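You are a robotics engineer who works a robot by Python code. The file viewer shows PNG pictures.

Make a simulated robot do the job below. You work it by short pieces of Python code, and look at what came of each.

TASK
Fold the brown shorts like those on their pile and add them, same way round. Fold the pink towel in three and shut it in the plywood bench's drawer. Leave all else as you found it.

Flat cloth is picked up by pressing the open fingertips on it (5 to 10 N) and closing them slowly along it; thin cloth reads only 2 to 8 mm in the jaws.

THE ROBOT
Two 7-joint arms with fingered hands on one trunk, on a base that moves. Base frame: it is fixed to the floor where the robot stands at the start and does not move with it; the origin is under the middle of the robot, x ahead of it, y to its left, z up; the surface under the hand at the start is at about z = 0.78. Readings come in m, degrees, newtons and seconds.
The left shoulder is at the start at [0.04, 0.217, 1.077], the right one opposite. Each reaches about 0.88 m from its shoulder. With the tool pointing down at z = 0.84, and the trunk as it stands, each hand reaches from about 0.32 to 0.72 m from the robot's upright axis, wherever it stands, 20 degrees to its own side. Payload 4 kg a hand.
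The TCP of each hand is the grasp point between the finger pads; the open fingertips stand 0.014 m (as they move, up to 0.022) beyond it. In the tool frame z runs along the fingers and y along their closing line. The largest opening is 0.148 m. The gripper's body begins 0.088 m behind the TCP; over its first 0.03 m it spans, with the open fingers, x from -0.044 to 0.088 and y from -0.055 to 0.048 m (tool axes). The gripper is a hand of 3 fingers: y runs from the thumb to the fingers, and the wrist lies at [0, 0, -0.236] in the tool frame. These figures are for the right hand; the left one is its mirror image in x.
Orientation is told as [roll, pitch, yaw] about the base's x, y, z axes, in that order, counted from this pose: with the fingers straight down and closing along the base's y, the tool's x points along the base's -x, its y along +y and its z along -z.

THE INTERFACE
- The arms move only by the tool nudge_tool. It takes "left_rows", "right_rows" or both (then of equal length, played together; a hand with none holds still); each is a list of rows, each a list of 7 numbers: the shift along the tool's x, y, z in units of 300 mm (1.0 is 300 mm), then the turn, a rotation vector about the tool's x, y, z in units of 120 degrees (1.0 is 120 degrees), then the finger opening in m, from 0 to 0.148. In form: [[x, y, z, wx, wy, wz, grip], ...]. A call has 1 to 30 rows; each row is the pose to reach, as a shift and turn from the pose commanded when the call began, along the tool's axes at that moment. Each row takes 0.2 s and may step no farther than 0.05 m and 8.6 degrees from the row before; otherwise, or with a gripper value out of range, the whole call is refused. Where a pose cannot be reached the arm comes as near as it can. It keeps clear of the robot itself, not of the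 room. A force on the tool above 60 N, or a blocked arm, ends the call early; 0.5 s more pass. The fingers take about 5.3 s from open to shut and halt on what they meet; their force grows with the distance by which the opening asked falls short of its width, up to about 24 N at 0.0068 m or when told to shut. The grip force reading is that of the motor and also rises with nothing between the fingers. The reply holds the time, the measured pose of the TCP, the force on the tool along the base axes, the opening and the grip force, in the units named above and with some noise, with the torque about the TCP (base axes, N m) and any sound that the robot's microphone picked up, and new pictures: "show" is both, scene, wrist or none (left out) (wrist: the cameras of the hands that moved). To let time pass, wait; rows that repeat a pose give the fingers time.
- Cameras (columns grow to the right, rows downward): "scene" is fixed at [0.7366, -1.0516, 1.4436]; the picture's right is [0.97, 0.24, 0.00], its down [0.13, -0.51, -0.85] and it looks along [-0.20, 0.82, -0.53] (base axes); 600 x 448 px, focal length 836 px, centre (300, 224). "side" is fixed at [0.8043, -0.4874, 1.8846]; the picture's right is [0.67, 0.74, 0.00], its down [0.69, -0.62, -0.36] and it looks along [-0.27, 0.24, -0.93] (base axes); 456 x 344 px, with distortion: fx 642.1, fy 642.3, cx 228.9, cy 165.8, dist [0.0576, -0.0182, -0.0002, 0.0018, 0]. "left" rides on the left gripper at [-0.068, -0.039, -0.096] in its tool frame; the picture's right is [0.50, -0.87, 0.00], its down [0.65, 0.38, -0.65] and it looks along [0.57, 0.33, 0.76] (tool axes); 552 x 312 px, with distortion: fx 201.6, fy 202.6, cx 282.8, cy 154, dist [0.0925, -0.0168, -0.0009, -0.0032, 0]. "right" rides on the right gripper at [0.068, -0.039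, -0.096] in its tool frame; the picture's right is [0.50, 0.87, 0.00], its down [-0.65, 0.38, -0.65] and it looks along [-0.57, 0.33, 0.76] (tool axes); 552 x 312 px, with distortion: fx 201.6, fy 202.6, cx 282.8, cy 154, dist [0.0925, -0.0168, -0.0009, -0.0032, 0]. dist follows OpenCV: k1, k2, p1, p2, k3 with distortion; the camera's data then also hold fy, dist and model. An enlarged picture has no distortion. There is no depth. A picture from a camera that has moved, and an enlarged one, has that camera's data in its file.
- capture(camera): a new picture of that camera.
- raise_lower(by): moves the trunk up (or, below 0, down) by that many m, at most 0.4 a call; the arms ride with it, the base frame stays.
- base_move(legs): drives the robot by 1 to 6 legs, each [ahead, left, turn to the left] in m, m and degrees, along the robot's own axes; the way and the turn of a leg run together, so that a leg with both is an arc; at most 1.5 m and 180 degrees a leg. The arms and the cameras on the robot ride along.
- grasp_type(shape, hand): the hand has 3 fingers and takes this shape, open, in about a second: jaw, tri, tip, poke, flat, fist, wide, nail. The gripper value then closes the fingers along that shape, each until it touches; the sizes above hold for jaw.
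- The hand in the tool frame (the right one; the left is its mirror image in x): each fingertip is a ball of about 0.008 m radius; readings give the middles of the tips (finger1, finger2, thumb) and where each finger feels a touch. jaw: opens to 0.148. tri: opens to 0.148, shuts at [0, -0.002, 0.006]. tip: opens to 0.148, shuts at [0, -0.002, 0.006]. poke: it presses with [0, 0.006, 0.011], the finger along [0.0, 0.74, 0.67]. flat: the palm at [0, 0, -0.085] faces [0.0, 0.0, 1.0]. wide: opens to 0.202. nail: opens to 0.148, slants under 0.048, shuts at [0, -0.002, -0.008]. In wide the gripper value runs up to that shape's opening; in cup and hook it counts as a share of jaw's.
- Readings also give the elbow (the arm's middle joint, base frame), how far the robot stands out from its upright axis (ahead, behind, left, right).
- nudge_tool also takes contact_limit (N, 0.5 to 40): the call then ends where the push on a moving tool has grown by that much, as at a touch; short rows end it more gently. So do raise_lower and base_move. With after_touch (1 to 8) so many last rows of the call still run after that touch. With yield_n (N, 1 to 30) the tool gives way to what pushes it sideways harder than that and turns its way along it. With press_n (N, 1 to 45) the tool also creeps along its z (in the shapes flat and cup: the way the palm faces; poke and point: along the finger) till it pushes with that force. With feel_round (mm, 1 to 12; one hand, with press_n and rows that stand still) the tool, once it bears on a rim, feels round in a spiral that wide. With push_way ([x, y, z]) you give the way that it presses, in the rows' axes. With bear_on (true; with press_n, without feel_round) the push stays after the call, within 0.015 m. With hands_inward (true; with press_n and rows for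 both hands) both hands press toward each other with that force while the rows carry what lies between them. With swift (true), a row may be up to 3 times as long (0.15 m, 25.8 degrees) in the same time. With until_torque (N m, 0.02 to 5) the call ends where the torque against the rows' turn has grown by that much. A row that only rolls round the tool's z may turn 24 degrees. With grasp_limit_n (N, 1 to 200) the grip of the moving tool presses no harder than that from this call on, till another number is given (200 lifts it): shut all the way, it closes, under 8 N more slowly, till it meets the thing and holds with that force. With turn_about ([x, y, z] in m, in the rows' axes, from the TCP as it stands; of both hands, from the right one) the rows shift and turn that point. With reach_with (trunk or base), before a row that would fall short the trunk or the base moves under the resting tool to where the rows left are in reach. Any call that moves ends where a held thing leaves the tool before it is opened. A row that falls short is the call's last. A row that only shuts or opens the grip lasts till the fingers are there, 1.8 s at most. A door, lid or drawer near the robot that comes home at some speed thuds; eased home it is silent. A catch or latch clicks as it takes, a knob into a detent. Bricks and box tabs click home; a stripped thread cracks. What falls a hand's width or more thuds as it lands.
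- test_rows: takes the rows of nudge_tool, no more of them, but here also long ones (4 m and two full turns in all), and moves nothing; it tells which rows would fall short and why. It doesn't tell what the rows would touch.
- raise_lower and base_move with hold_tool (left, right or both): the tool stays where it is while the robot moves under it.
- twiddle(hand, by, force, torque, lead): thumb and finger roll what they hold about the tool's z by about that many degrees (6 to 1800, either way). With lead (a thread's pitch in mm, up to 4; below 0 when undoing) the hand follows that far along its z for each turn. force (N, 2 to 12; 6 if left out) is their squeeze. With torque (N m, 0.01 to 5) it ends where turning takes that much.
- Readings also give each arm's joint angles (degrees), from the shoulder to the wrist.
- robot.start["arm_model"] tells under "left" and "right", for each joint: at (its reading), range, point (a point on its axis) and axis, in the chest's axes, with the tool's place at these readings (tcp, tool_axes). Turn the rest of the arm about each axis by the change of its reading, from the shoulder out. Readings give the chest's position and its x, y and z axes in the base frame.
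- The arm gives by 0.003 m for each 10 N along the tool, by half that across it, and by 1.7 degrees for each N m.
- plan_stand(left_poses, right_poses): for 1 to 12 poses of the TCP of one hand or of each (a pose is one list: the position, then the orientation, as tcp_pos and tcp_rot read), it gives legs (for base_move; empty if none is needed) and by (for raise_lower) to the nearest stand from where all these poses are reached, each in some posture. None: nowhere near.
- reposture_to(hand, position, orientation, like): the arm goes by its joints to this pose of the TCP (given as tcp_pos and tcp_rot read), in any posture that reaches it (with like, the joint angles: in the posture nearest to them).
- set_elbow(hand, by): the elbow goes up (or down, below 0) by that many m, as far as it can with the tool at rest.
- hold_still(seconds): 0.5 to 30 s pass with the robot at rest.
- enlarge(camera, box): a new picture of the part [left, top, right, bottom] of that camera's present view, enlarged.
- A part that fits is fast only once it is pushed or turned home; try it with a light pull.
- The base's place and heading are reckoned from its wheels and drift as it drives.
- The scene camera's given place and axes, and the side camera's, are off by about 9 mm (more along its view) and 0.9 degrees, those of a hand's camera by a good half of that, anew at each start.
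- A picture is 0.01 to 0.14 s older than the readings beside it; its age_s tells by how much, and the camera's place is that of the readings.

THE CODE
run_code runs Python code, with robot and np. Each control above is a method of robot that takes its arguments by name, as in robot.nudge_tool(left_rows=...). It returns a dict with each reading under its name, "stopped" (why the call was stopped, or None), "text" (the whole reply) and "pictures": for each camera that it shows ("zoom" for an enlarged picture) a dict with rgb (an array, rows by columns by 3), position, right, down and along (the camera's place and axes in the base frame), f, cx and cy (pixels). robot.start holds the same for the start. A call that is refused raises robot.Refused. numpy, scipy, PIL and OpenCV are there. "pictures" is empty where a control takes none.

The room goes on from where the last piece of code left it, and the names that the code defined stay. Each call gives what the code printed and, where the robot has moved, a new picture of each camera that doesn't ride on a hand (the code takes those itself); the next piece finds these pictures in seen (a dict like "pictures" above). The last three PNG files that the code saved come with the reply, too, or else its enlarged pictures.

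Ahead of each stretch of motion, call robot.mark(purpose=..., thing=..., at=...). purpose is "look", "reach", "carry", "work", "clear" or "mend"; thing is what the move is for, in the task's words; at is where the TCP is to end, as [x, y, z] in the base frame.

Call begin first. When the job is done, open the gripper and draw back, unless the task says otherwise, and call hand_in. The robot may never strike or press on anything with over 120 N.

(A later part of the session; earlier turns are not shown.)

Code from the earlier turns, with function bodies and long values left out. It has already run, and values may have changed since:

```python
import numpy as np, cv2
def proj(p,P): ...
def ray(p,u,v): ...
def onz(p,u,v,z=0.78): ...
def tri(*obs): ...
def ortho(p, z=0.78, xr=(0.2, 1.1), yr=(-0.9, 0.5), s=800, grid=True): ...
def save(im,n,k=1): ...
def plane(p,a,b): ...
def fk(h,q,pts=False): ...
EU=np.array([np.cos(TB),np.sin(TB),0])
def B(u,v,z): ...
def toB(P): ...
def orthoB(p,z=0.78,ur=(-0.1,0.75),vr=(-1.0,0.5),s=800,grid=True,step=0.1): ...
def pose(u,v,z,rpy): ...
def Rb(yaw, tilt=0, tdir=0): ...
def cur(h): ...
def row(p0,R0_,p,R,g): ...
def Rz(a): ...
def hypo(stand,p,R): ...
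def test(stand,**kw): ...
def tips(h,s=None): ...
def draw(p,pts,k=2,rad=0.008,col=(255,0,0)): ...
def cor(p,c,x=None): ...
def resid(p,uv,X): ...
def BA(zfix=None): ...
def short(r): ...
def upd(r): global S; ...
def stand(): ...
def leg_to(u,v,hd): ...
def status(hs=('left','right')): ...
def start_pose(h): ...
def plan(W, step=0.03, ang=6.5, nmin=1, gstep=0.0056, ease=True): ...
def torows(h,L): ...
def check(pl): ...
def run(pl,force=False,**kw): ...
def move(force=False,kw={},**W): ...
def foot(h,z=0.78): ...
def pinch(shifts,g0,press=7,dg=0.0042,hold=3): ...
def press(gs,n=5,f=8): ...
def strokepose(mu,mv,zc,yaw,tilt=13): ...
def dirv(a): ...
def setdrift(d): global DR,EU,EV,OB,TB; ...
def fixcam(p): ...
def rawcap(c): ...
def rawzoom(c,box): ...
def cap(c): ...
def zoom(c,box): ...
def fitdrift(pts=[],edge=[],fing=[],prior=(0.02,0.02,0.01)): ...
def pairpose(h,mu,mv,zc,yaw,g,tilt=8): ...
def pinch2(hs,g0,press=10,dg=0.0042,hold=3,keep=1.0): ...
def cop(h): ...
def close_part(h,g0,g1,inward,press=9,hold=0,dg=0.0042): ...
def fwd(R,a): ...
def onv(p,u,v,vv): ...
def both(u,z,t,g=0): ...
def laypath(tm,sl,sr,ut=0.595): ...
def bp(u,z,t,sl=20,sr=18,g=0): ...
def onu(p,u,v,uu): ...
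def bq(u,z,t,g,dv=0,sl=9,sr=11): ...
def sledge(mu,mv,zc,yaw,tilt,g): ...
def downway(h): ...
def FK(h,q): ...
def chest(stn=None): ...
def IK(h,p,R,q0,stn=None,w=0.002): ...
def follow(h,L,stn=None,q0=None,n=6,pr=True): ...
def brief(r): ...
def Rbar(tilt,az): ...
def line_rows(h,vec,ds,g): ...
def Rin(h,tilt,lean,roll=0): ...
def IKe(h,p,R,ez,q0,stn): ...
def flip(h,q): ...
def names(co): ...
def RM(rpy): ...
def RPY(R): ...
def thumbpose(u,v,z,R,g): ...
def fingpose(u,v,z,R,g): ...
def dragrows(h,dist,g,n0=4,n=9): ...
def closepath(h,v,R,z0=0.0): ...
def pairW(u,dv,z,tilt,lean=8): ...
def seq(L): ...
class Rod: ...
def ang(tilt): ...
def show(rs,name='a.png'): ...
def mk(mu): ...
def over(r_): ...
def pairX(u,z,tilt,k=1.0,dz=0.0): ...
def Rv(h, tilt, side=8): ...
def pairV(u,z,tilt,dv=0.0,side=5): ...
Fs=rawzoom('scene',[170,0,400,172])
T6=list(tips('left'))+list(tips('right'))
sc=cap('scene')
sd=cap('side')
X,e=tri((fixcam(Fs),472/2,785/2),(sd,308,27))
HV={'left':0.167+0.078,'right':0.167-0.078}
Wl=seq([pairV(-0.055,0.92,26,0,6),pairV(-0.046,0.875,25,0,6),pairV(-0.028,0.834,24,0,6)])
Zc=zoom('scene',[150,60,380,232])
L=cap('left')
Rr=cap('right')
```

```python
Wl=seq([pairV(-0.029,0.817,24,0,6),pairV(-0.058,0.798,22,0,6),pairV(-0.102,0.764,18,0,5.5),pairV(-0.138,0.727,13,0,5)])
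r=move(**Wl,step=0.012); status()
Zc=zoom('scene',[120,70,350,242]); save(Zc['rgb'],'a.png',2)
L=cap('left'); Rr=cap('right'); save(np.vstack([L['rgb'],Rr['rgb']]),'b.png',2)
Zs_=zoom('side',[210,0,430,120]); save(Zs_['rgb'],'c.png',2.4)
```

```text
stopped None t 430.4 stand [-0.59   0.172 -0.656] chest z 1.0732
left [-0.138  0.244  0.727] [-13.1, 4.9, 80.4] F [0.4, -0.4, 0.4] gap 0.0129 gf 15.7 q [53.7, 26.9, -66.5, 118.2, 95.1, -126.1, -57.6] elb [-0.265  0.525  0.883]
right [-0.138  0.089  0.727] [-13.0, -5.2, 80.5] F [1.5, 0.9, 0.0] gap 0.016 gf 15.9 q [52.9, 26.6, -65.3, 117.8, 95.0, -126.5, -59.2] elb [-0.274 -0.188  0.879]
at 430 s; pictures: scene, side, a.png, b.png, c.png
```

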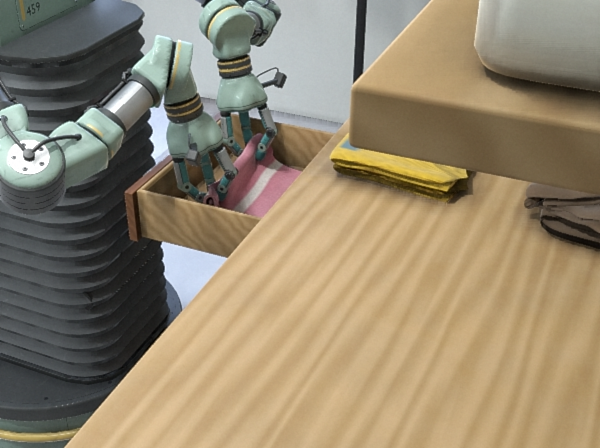

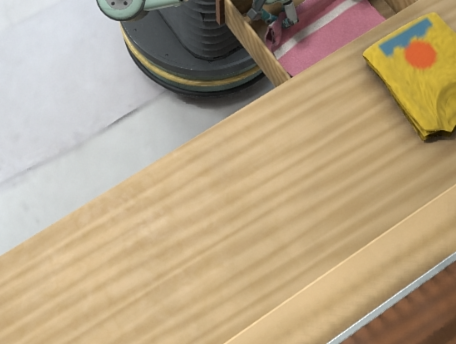

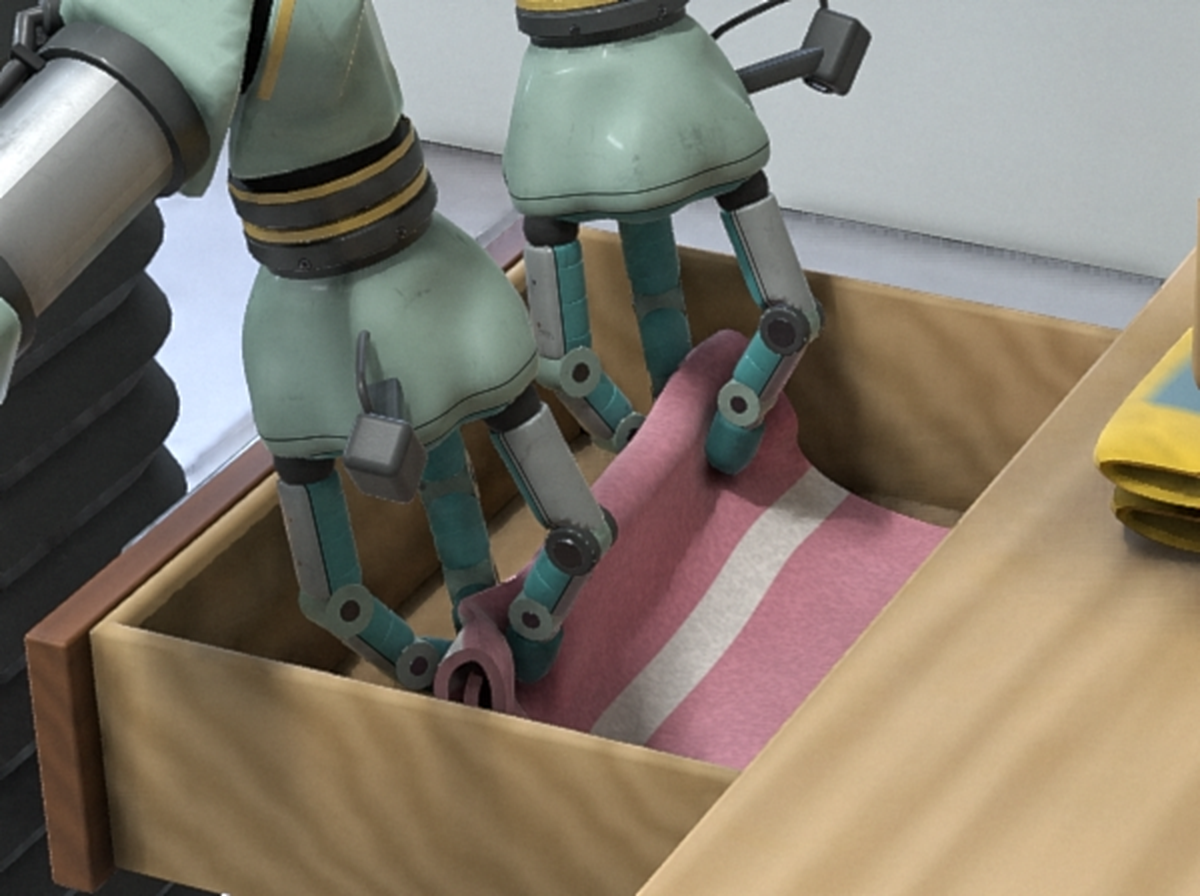

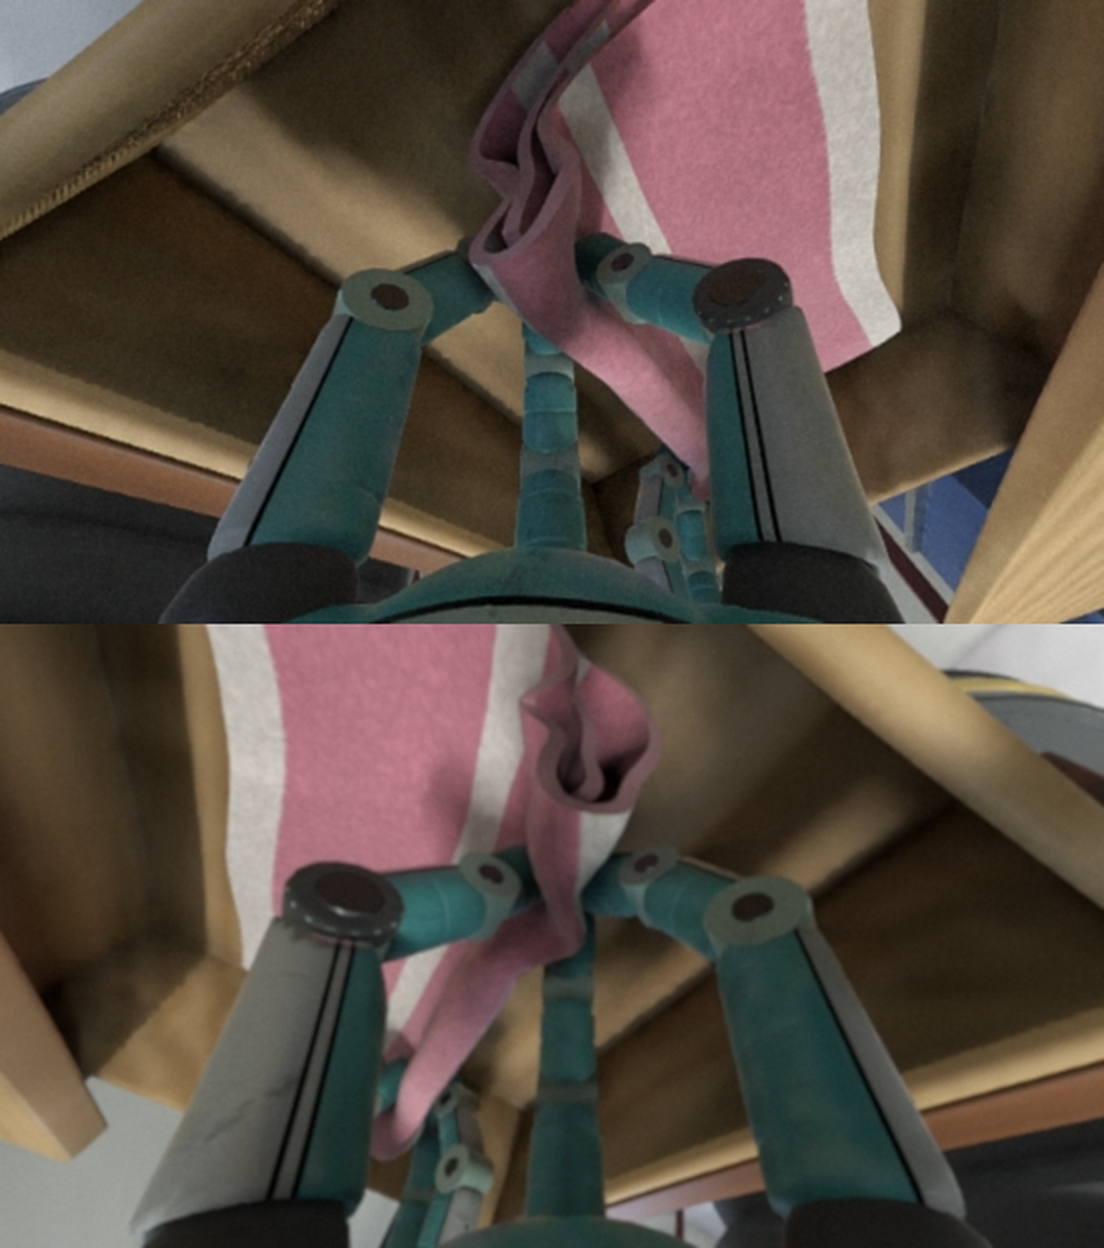

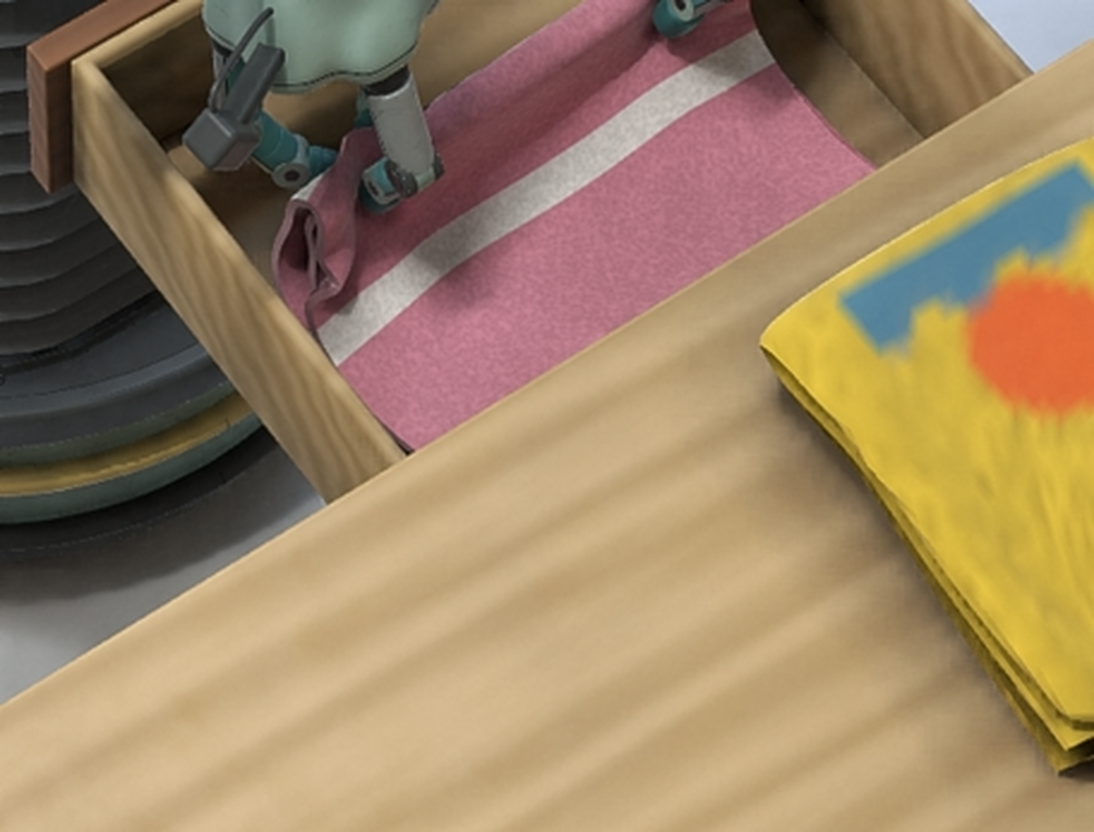

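```python
save(np.hstack([orthoB(p,0.685,(-0.26,0.08),(-0.02,0.36),1200,step=0.05) for p in (L,Rr,Zs_)]),'a.png')
for nm,p,uv in (('front floor L',L,(155,152)),('front floor R corner',L,(597,480)),('back floor corner',L,(945,312)),('front floor R',Rr,(950,803-624))): print(nm,toB(onz(p,uv[0]/2,uv[1]/2,0.670)).round(4))
Fs=rawzoom('scene',[170,110,300,207]); save(draw(fixcam(Fs),list(tips('left'))+list(tips('right')),1.5),'b.png')
```

```text
front floor L [-0.218  0.326  0.67 ]
front floor R corner [-0.218  0.023  0.67 ]
back floor corner [0.053 0.009 0.67 ]
front floor R [-0.225  0.018  0.67 ]
at 430 s; pictures: a.png, b.png
```

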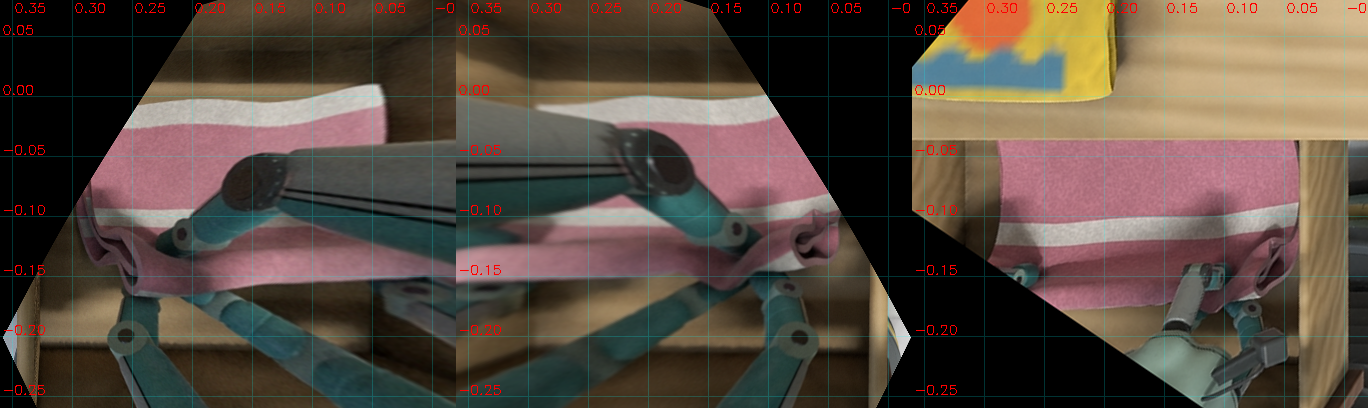

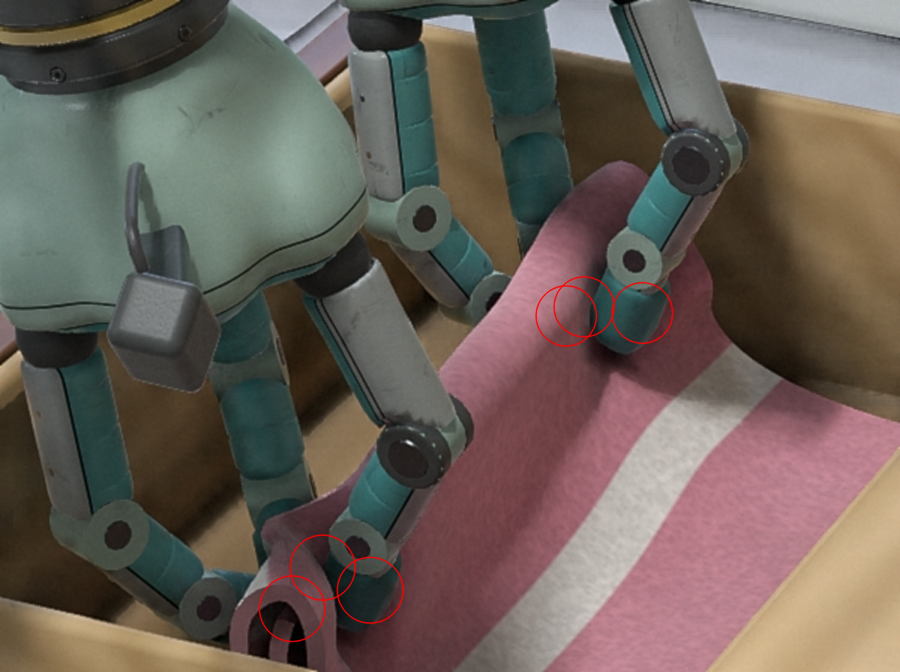

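```python
r=move(**seq([pairV(-0.145,0.703,10,0,5)]),step=0.008); status()
robot.mark(purpose='clear',thing='the folded pink towel',at=[float(x) for x in B(-0.15,HV['left'],0.85)])
def P3(u,z,t,g,side=4): return {h:(B(u,HV[h],z),Rv(h,t,side),g) for h in HV}
r=move(**seq([P3(-0.150,0.703,6,0.045),P3(-0.168,0.707,2,0.052),P3(-0.172,0.74,2,0.052),P3(-0.16,0.83,8,0.052,5)]),step=0.015)
status()
Zc=zoom('scene',[120,70,350,242]); save(Zc['rgb'],'a.png',2)
L=cap('left'); Rr=cap('right'); save(np.vstack([L['rgb'],Rr['rgb']]),'b.png',2)
Zs_=zoom('side',[210,0,430,120]); save(Zs_['rgb'],'c.png',2.4)
```

```text
stopped None t 431.7 stand [-0.59   0.172 -0.656] chest z 1.0737
left [-0.145  0.244  0.703] [-9.9, 5.0, 80.6] F [1.3, -0.2, 1.0] gap 0.0129 gf 16.0 q [50.3, 26.3, -65.4, 115.5, 94.0, -125.0, -60.9] elb [-0.276  0.521  0.867]
right [-0.145  0.088  0.703] [-10.1, -5.2, 80.8] F [0.5, 1.0, 0.0] gap 0.016 gf 16.0 q [49.4, 26.0, -64.0, 115.2, 93.8, -125.6, -62.9] elb [-0.285 -0.185  0.863]
stopped None t 436.3 stand [-0.59   0.172 -0.656] chest z 1.0737
left [-0.16   0.244  0.83 ] [-7.9, 4.9, 80.5] F [0.7, 0.2, 0.3] gap 0.0494 gf 0.1 q [72.8, 28.2, -70.3, 122.6, 120.7, -128.6, -44.6] elb [-0.222  0.531  0.985]
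right [-0.16   0.088  0.83 ] [-8.0, -5.1, 80.6] F [-0.1, 0.1, -0.7] gap 0.0509 gf 0.1 q [71.8, 28.0, -69.1, 122.2, 120.9, -129.7, -45.7] elb [-0.229 -0.197  0.98 ]
at 436 s; pictures: scene, side, a.png, b.png, c.png
```

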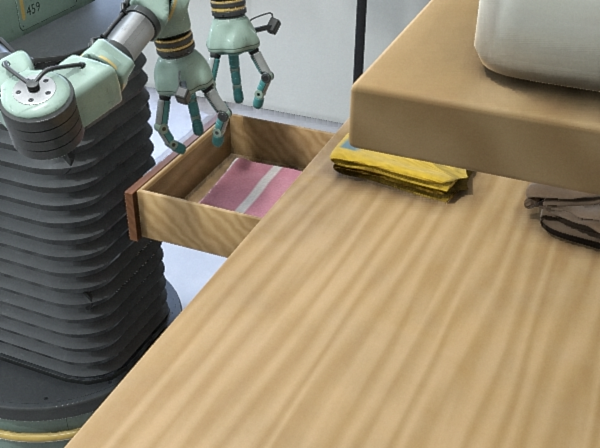

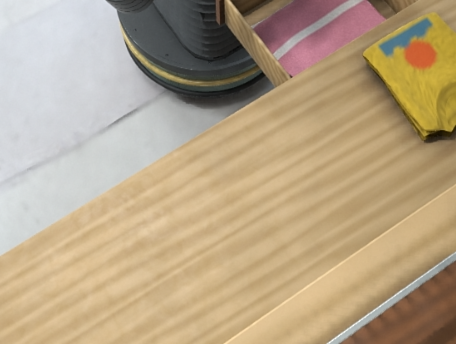

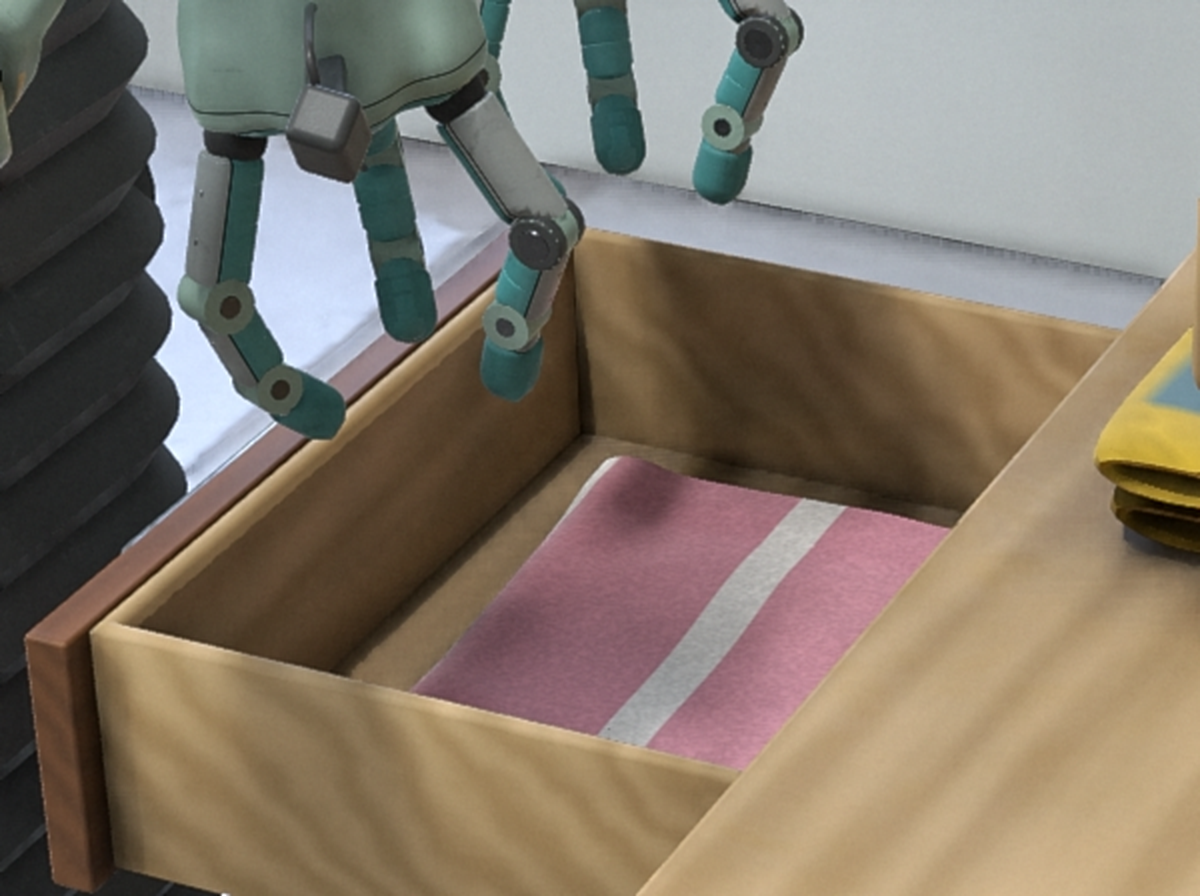

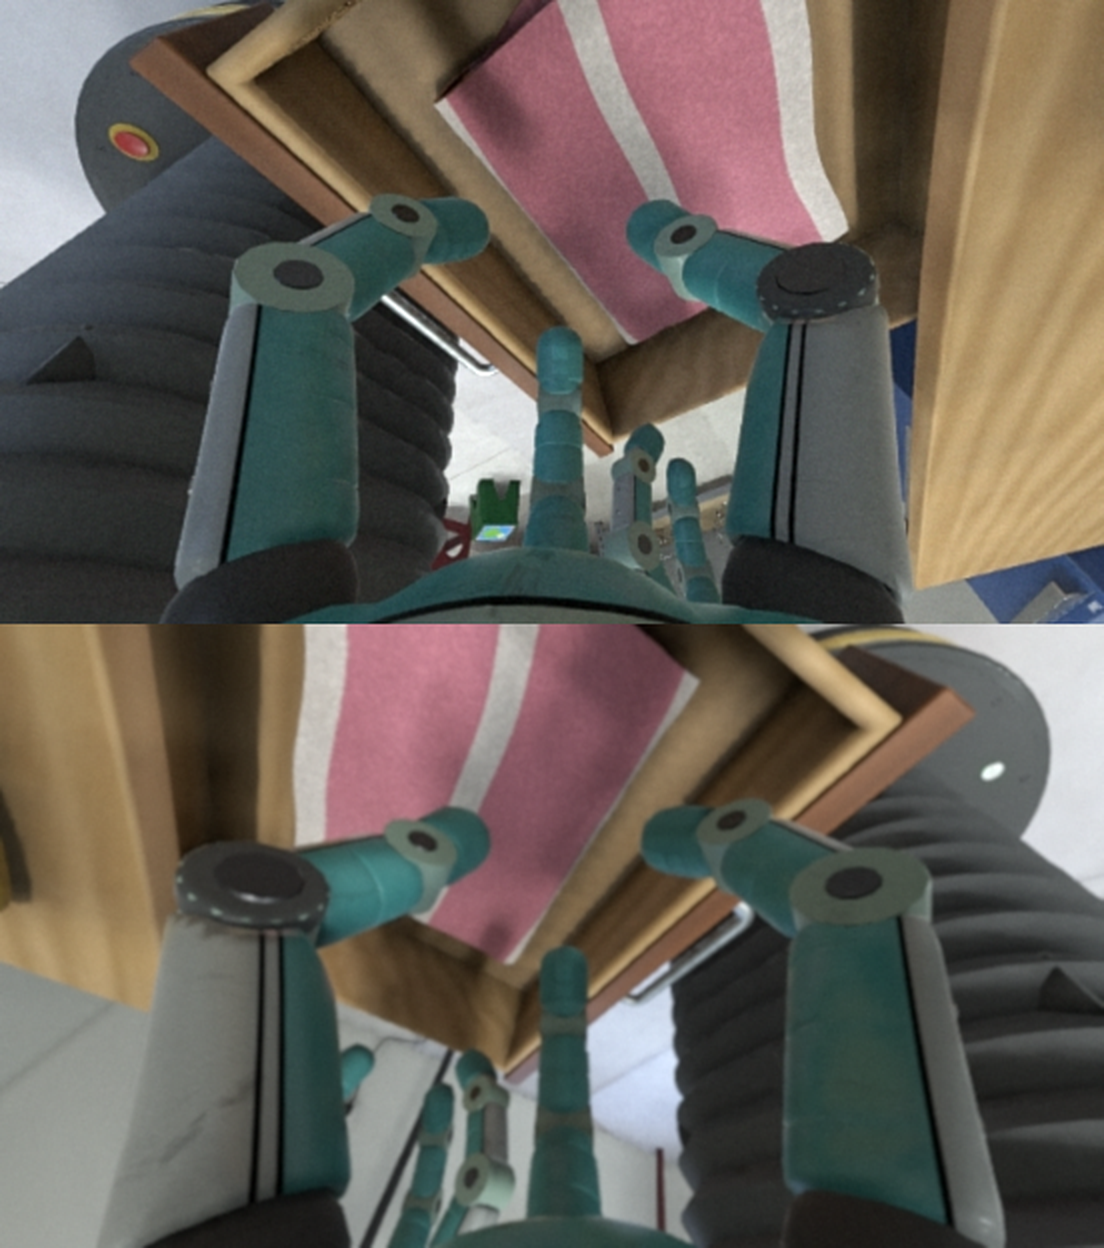

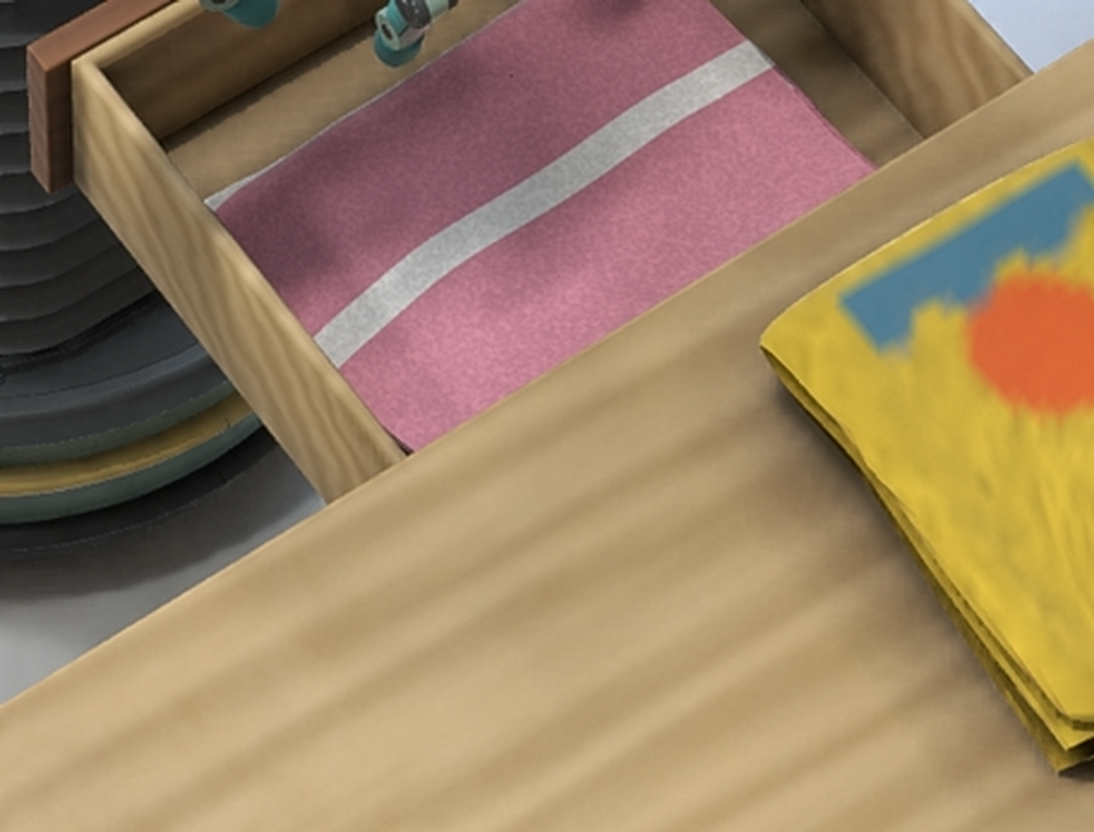

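```python
save(np.hstack([orthoB(p,0.686,(-0.26,0.08),(-0.02,0.36),1400,step=0.05) for p in (L,Rr)]),'a.png')
Za_=zoom('left',[200,0,310,70]); save(np.clip((Za_['rgb']/255.)**0.7*255,0,255).astype(np.uint8),'b.png',2)
for u0 in (-0.74,-0.78,-0.82):
  for tilt,lean,vv in ((60,10,0.295),(65,20,0.295),(68,10,0.295)):
    R=Rin('left',tilt,lean)
    W=[(B(-0.30,vv,0.74),Rin('left',tilt-12,lean)),(B(-0.275,vv,0.712),R),(B(-0.15,vv,0.712),R),(B(-0.005,vv,0.712),R)]
    r=test((u0,0.172,0,0),left=W); o=follow('left',W,(u0,0.172,0,0),pr=False,n=4)
    print(u0,tilt,lean,brief(r)[:110],[x[0][3:].round(0).tolist() for x in o[1::2]])
```

```text
-0.74 60 10 OK [[130.0, 12.0, -96.0, -66.0], [74.0, 18.0, -46.0, -85.0]]
-0.74 65 20 OK [[128.0, -3.0, -71.0, -82.0], [72.0, 6.0, -29.0, -95.0]]
-0.74 68 10 OK [[127.0, -1.0, -96.0, -57.0], [73.0, 0.0, -47.0, -64.0]]
-0.78 60 10 OK [[124.0, 13.0, -87.0, -74.0], [60.0, 20.0, -37.0, -96.0]]
-0.78 65 20 OK [[122.0, 0.0, -64.0, -89.0], [57.0, 11.0, -19.0, -106.0]]
-0.78 68 10 OK [[122.0, -1.0, -86.0, -65.0], [60.0, -2.0, -36.0, -73.0]]
-0.82 60 10 OK [[117.0, 14.0, -80.0, -81.0], [40.0, 27.0, -24.0, -110.0]]
-0.82 65 20 OK [[115.0, 4.0, -58.0, -97.0], [36.0, 19.0, -5.0, -114.0]]
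-0.82 68 10 OK [[115.0, -1.0, -78.0, -72.0], [41.0, -6.0, -22.0, -80.0]]
at 436 s; pictures: scene, side, a.png, b.png
```

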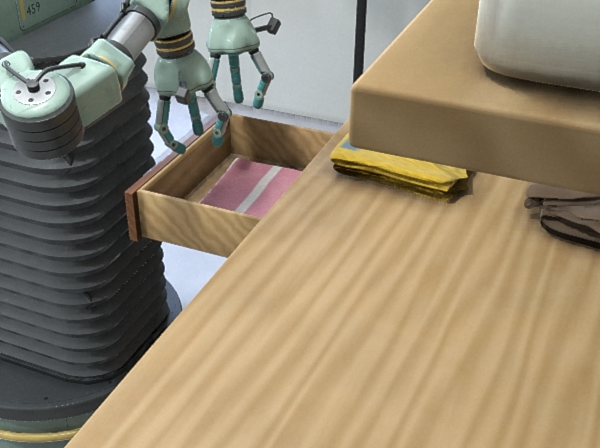

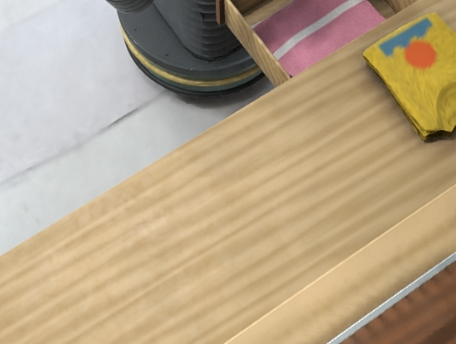

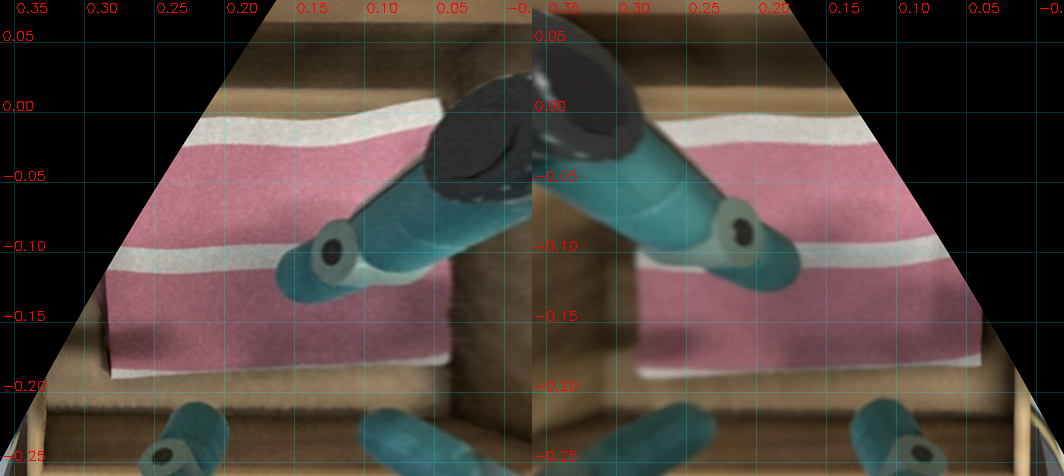

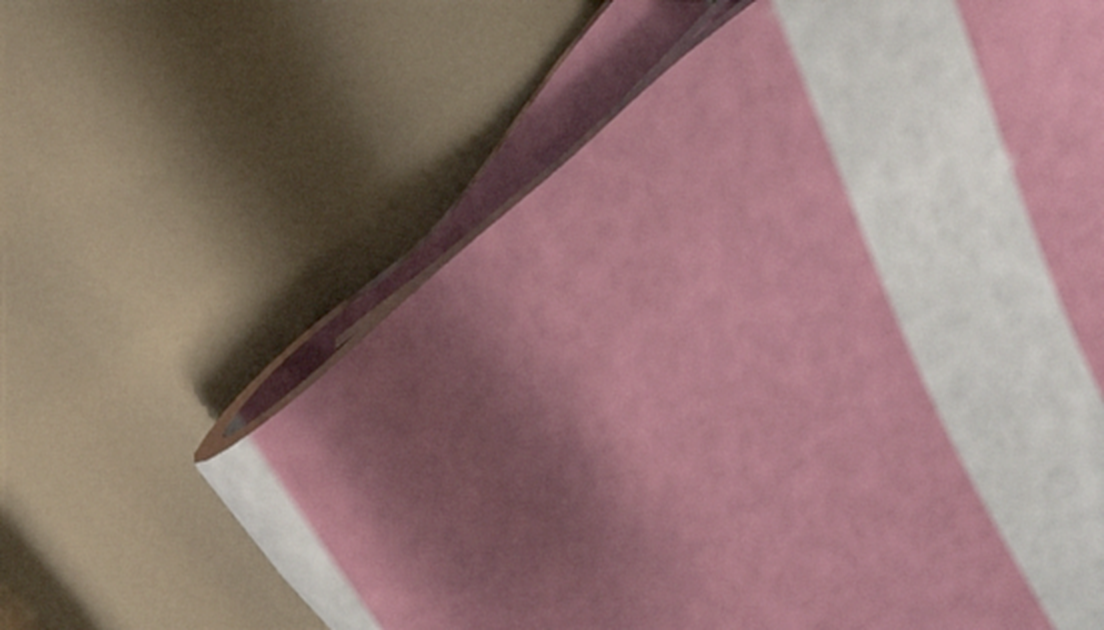

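```python
VP=0.295; RP=Rin('left',66,10)
robot.mark(purpose='reach',thing="the plywood bench's drawer",at=[float(x) for x in B(-0.268,VP,0.712)])
r=upd(robot.base_move(legs=[leg_to(-0.765,0.172,0)])); CMD={'left':None,'right':None}
r=move(left=[(B(-0.318,0.285,0.775),Rin('left',42,10),0.02),(B(-0.292,VP,0.714),RP,0.0)],step=0.02,kw=dict(grasp_limit_n=200))
status()
Fs=rawzoom('scene',[60,90,300,269]); save(draw(fixcam(Fs),list(tips('left'))+list(tips('right')),2),'a.png')
L=cap('left'); Rr=cap('right'); save(L['rgb'],'b.png',2); save(draw(Rr,list(tips('left')),2),'c.png')
```

```text
stopped None t 441.6 stand [-0.765  0.168 -0.056] chest z 1.0739
left [-0.292  0.295  0.714] [-65.9, 0.0, 70.4] F [1.7, -0.3, 2.3] gap 0.0 gf 2.1 q [32.4, 41.4, -80.2, 127.6, -0.4, -87.6, -73.4] elb [-0.567  0.605  0.83 ]
right [-0.339  0.093  0.83 ] [-7.9, -5.1, 81.3] F [-0.2, -0.3, -0.3] gap 0.0509 gf 0.1 q [71.8, 28.0, -69.1, 122.1, 120.9, -129.7, -45.8] elb [-0.404 -0.193  0.98 ]
at 442 s; pictures: scene, side, a.png, b.png, c.png
```

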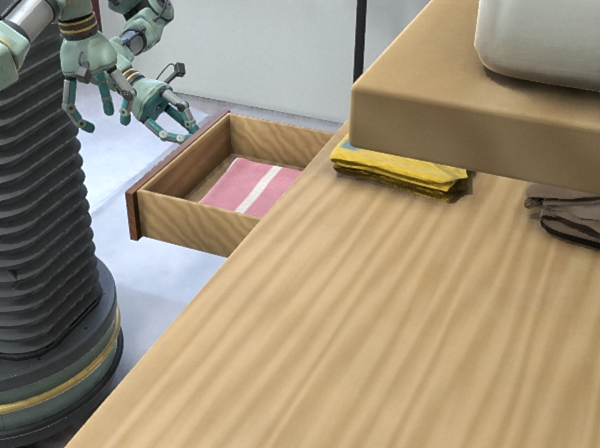

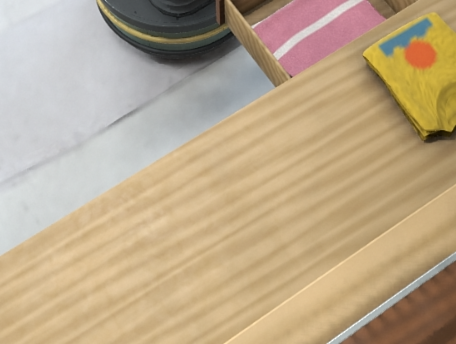

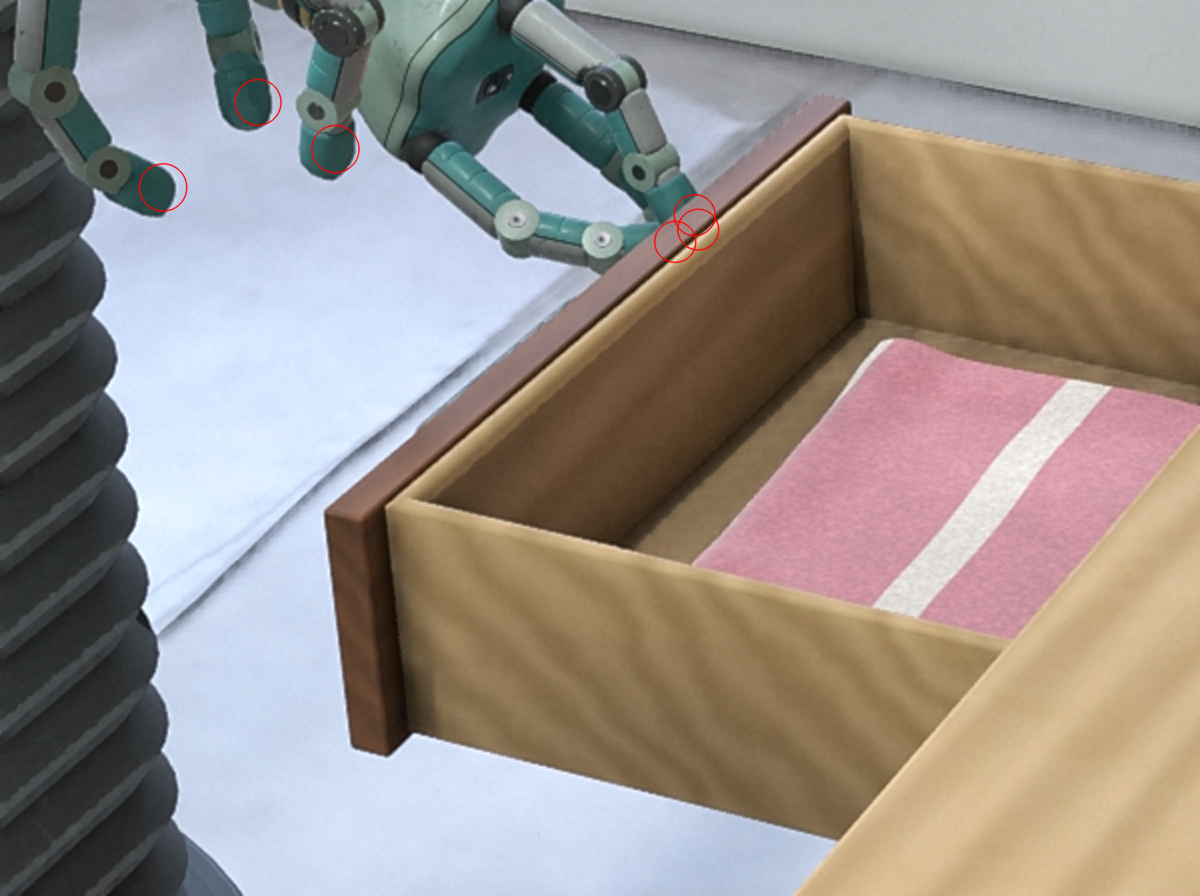

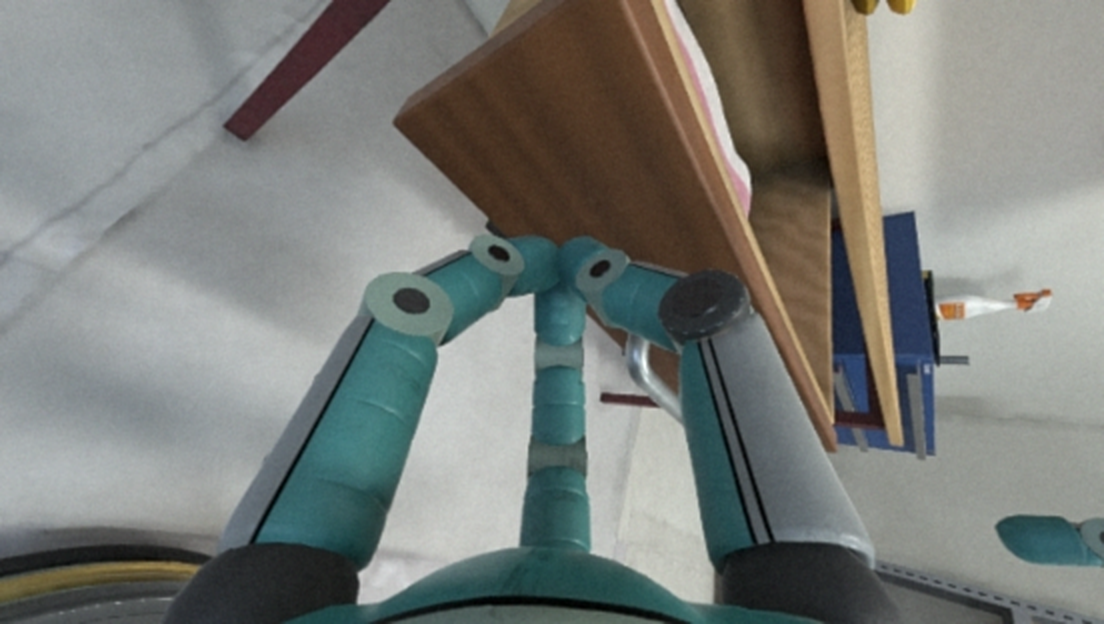

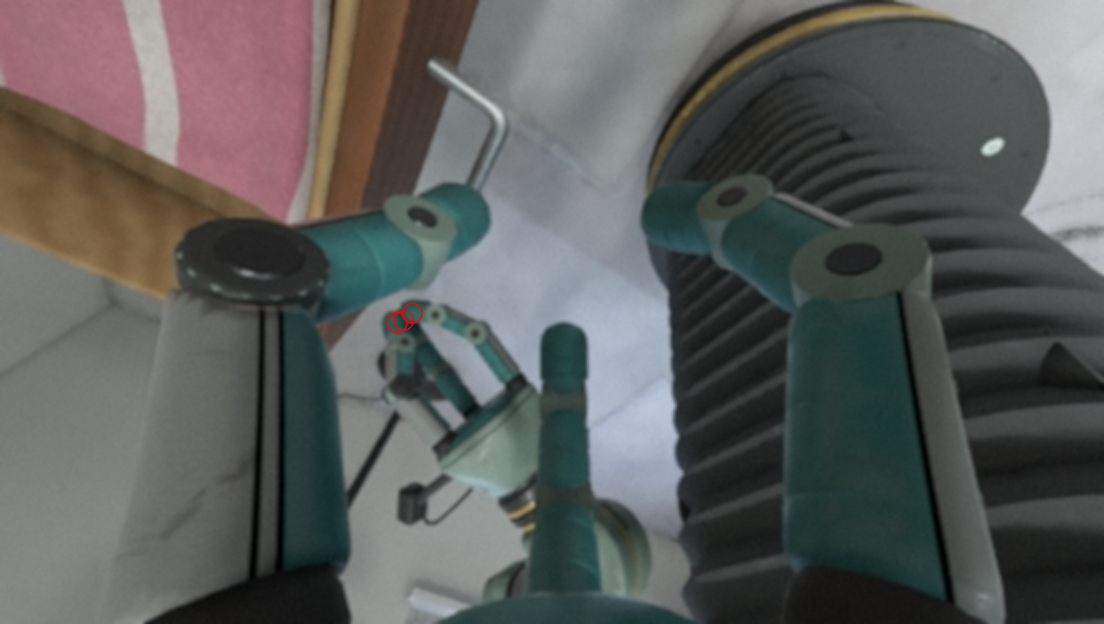

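```python
robot.mark(purpose='work',thing="the plywood bench's drawer",at=[float(x) for x in B(-0.006,VP,0.712)])
st_=np.array([0.007,0.007,0.006,0.005,0.005,0.006,0.008,0.011,0.014,0.017,0.019,0.02,0.02,0.02,0.02,0.019,0.017,0.014,0.011,0.008,0.006]); ds=np.cumsum(st_); print(ds[-1])
r=upd(robot.nudge_tool(left_rows=line_rows('left',EU,ds,0.0))); CMD['left']=None
status(['left']); print([l for l in r['text'].split('\n') if 'sound' in l.lower() or 'thud' in l or 'click' in l])
if not r['stopped']:
    r=upd(robot.nudge_tool(left_rows=line_rows('left',EU,np.arange(1,16)*0.003,0.0),contact_limit=14))
    status(['left']); print(r['text'][:700]); print([l for l in r['text'].split('\n') if 'sound' in l.lower() or 'thud' in l or 'click' in l])
L=cap('left'); save(L['rgb'],'a.png',2)
Zs_=zoom('side',[290,10,404,96]); save(Zs_['rgb'],'b.png',2)
Rr=cap('right'); save(Rr['rgb'],'c.png',2)
```

```text
0.26
stopped None t 446.2 stand [-0.765  0.168 -0.056] chest z 1.074
left [-0.038  0.293  0.715] [-65.8, 0.1, 70.2] F [-12.1, 1.2, 6.0] gap 0.0 gf 24.7 q [56.8, 26.3, -81.7, 76.0, 6.0, -45.8, -85.9] elb [-0.441  0.522  0.892]
[]
stopped stopped in row 15 (left hand): the force on the tool changed by as much as was asked; the commanded pose now lies on the row's line, as far along as the tool got t 449.7 stand [-0.765  0.168 -0.056] chest z 1.0739
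left [-0.005  0.293  0.714] [-65.8, 0.1, 70.3] F [-7.2, 2.2, 5.4] gap 0.0 gf 23.5 q [59.5, 22.5, -82.9, 65.9, 5.9, -38.9, -87.8] elb [-0.425  0.498  0.901]
t: 449.7
left_tcp_pos: [0.4811, 0.274, 0.7144]
left_tcp_rot: [-65.8, 0.1, 70.3]
left_contact_force: [-7.2, 2.2, 5.4]
left_moment: [0.07, 0.52, -0.18]
left_finger_gap: 0.0
left_grip_force: 23.5
left_shape: jaw
left_fingertips: [[-0.0036, 0.006, 0.0061], [0.0064, 0.005, 0.006], [0.0001, -0.0032, 0.0044]]
left_joint angles: [59.5, 22.5, -82.9, 65.9, 5.9, -38.9, -87.8]
left_elbow: [0.1, 0.545, 0.901]
right_tcp_pos: [0.1192, 0.1309, 0.8299]
right_tcp_rot: [-7.9, -5.1, 81.2]
right_contact_force: [0.2, 0.1, 0.2]
right_moment: [-0.01, 0.04, 0.0]
right_finger_gap: 0.0509
right_grip_force: 0.0
right_shape: jaw
right_fingertips: [[0.0307, 0.0167, 0.0062], [-0.0295, 0.0169, 0.0058], [-0.0007, -0.0333, 0
['heard: thud']
at 450 s; pictures: scene, side, a.png, b.png, c.png
```

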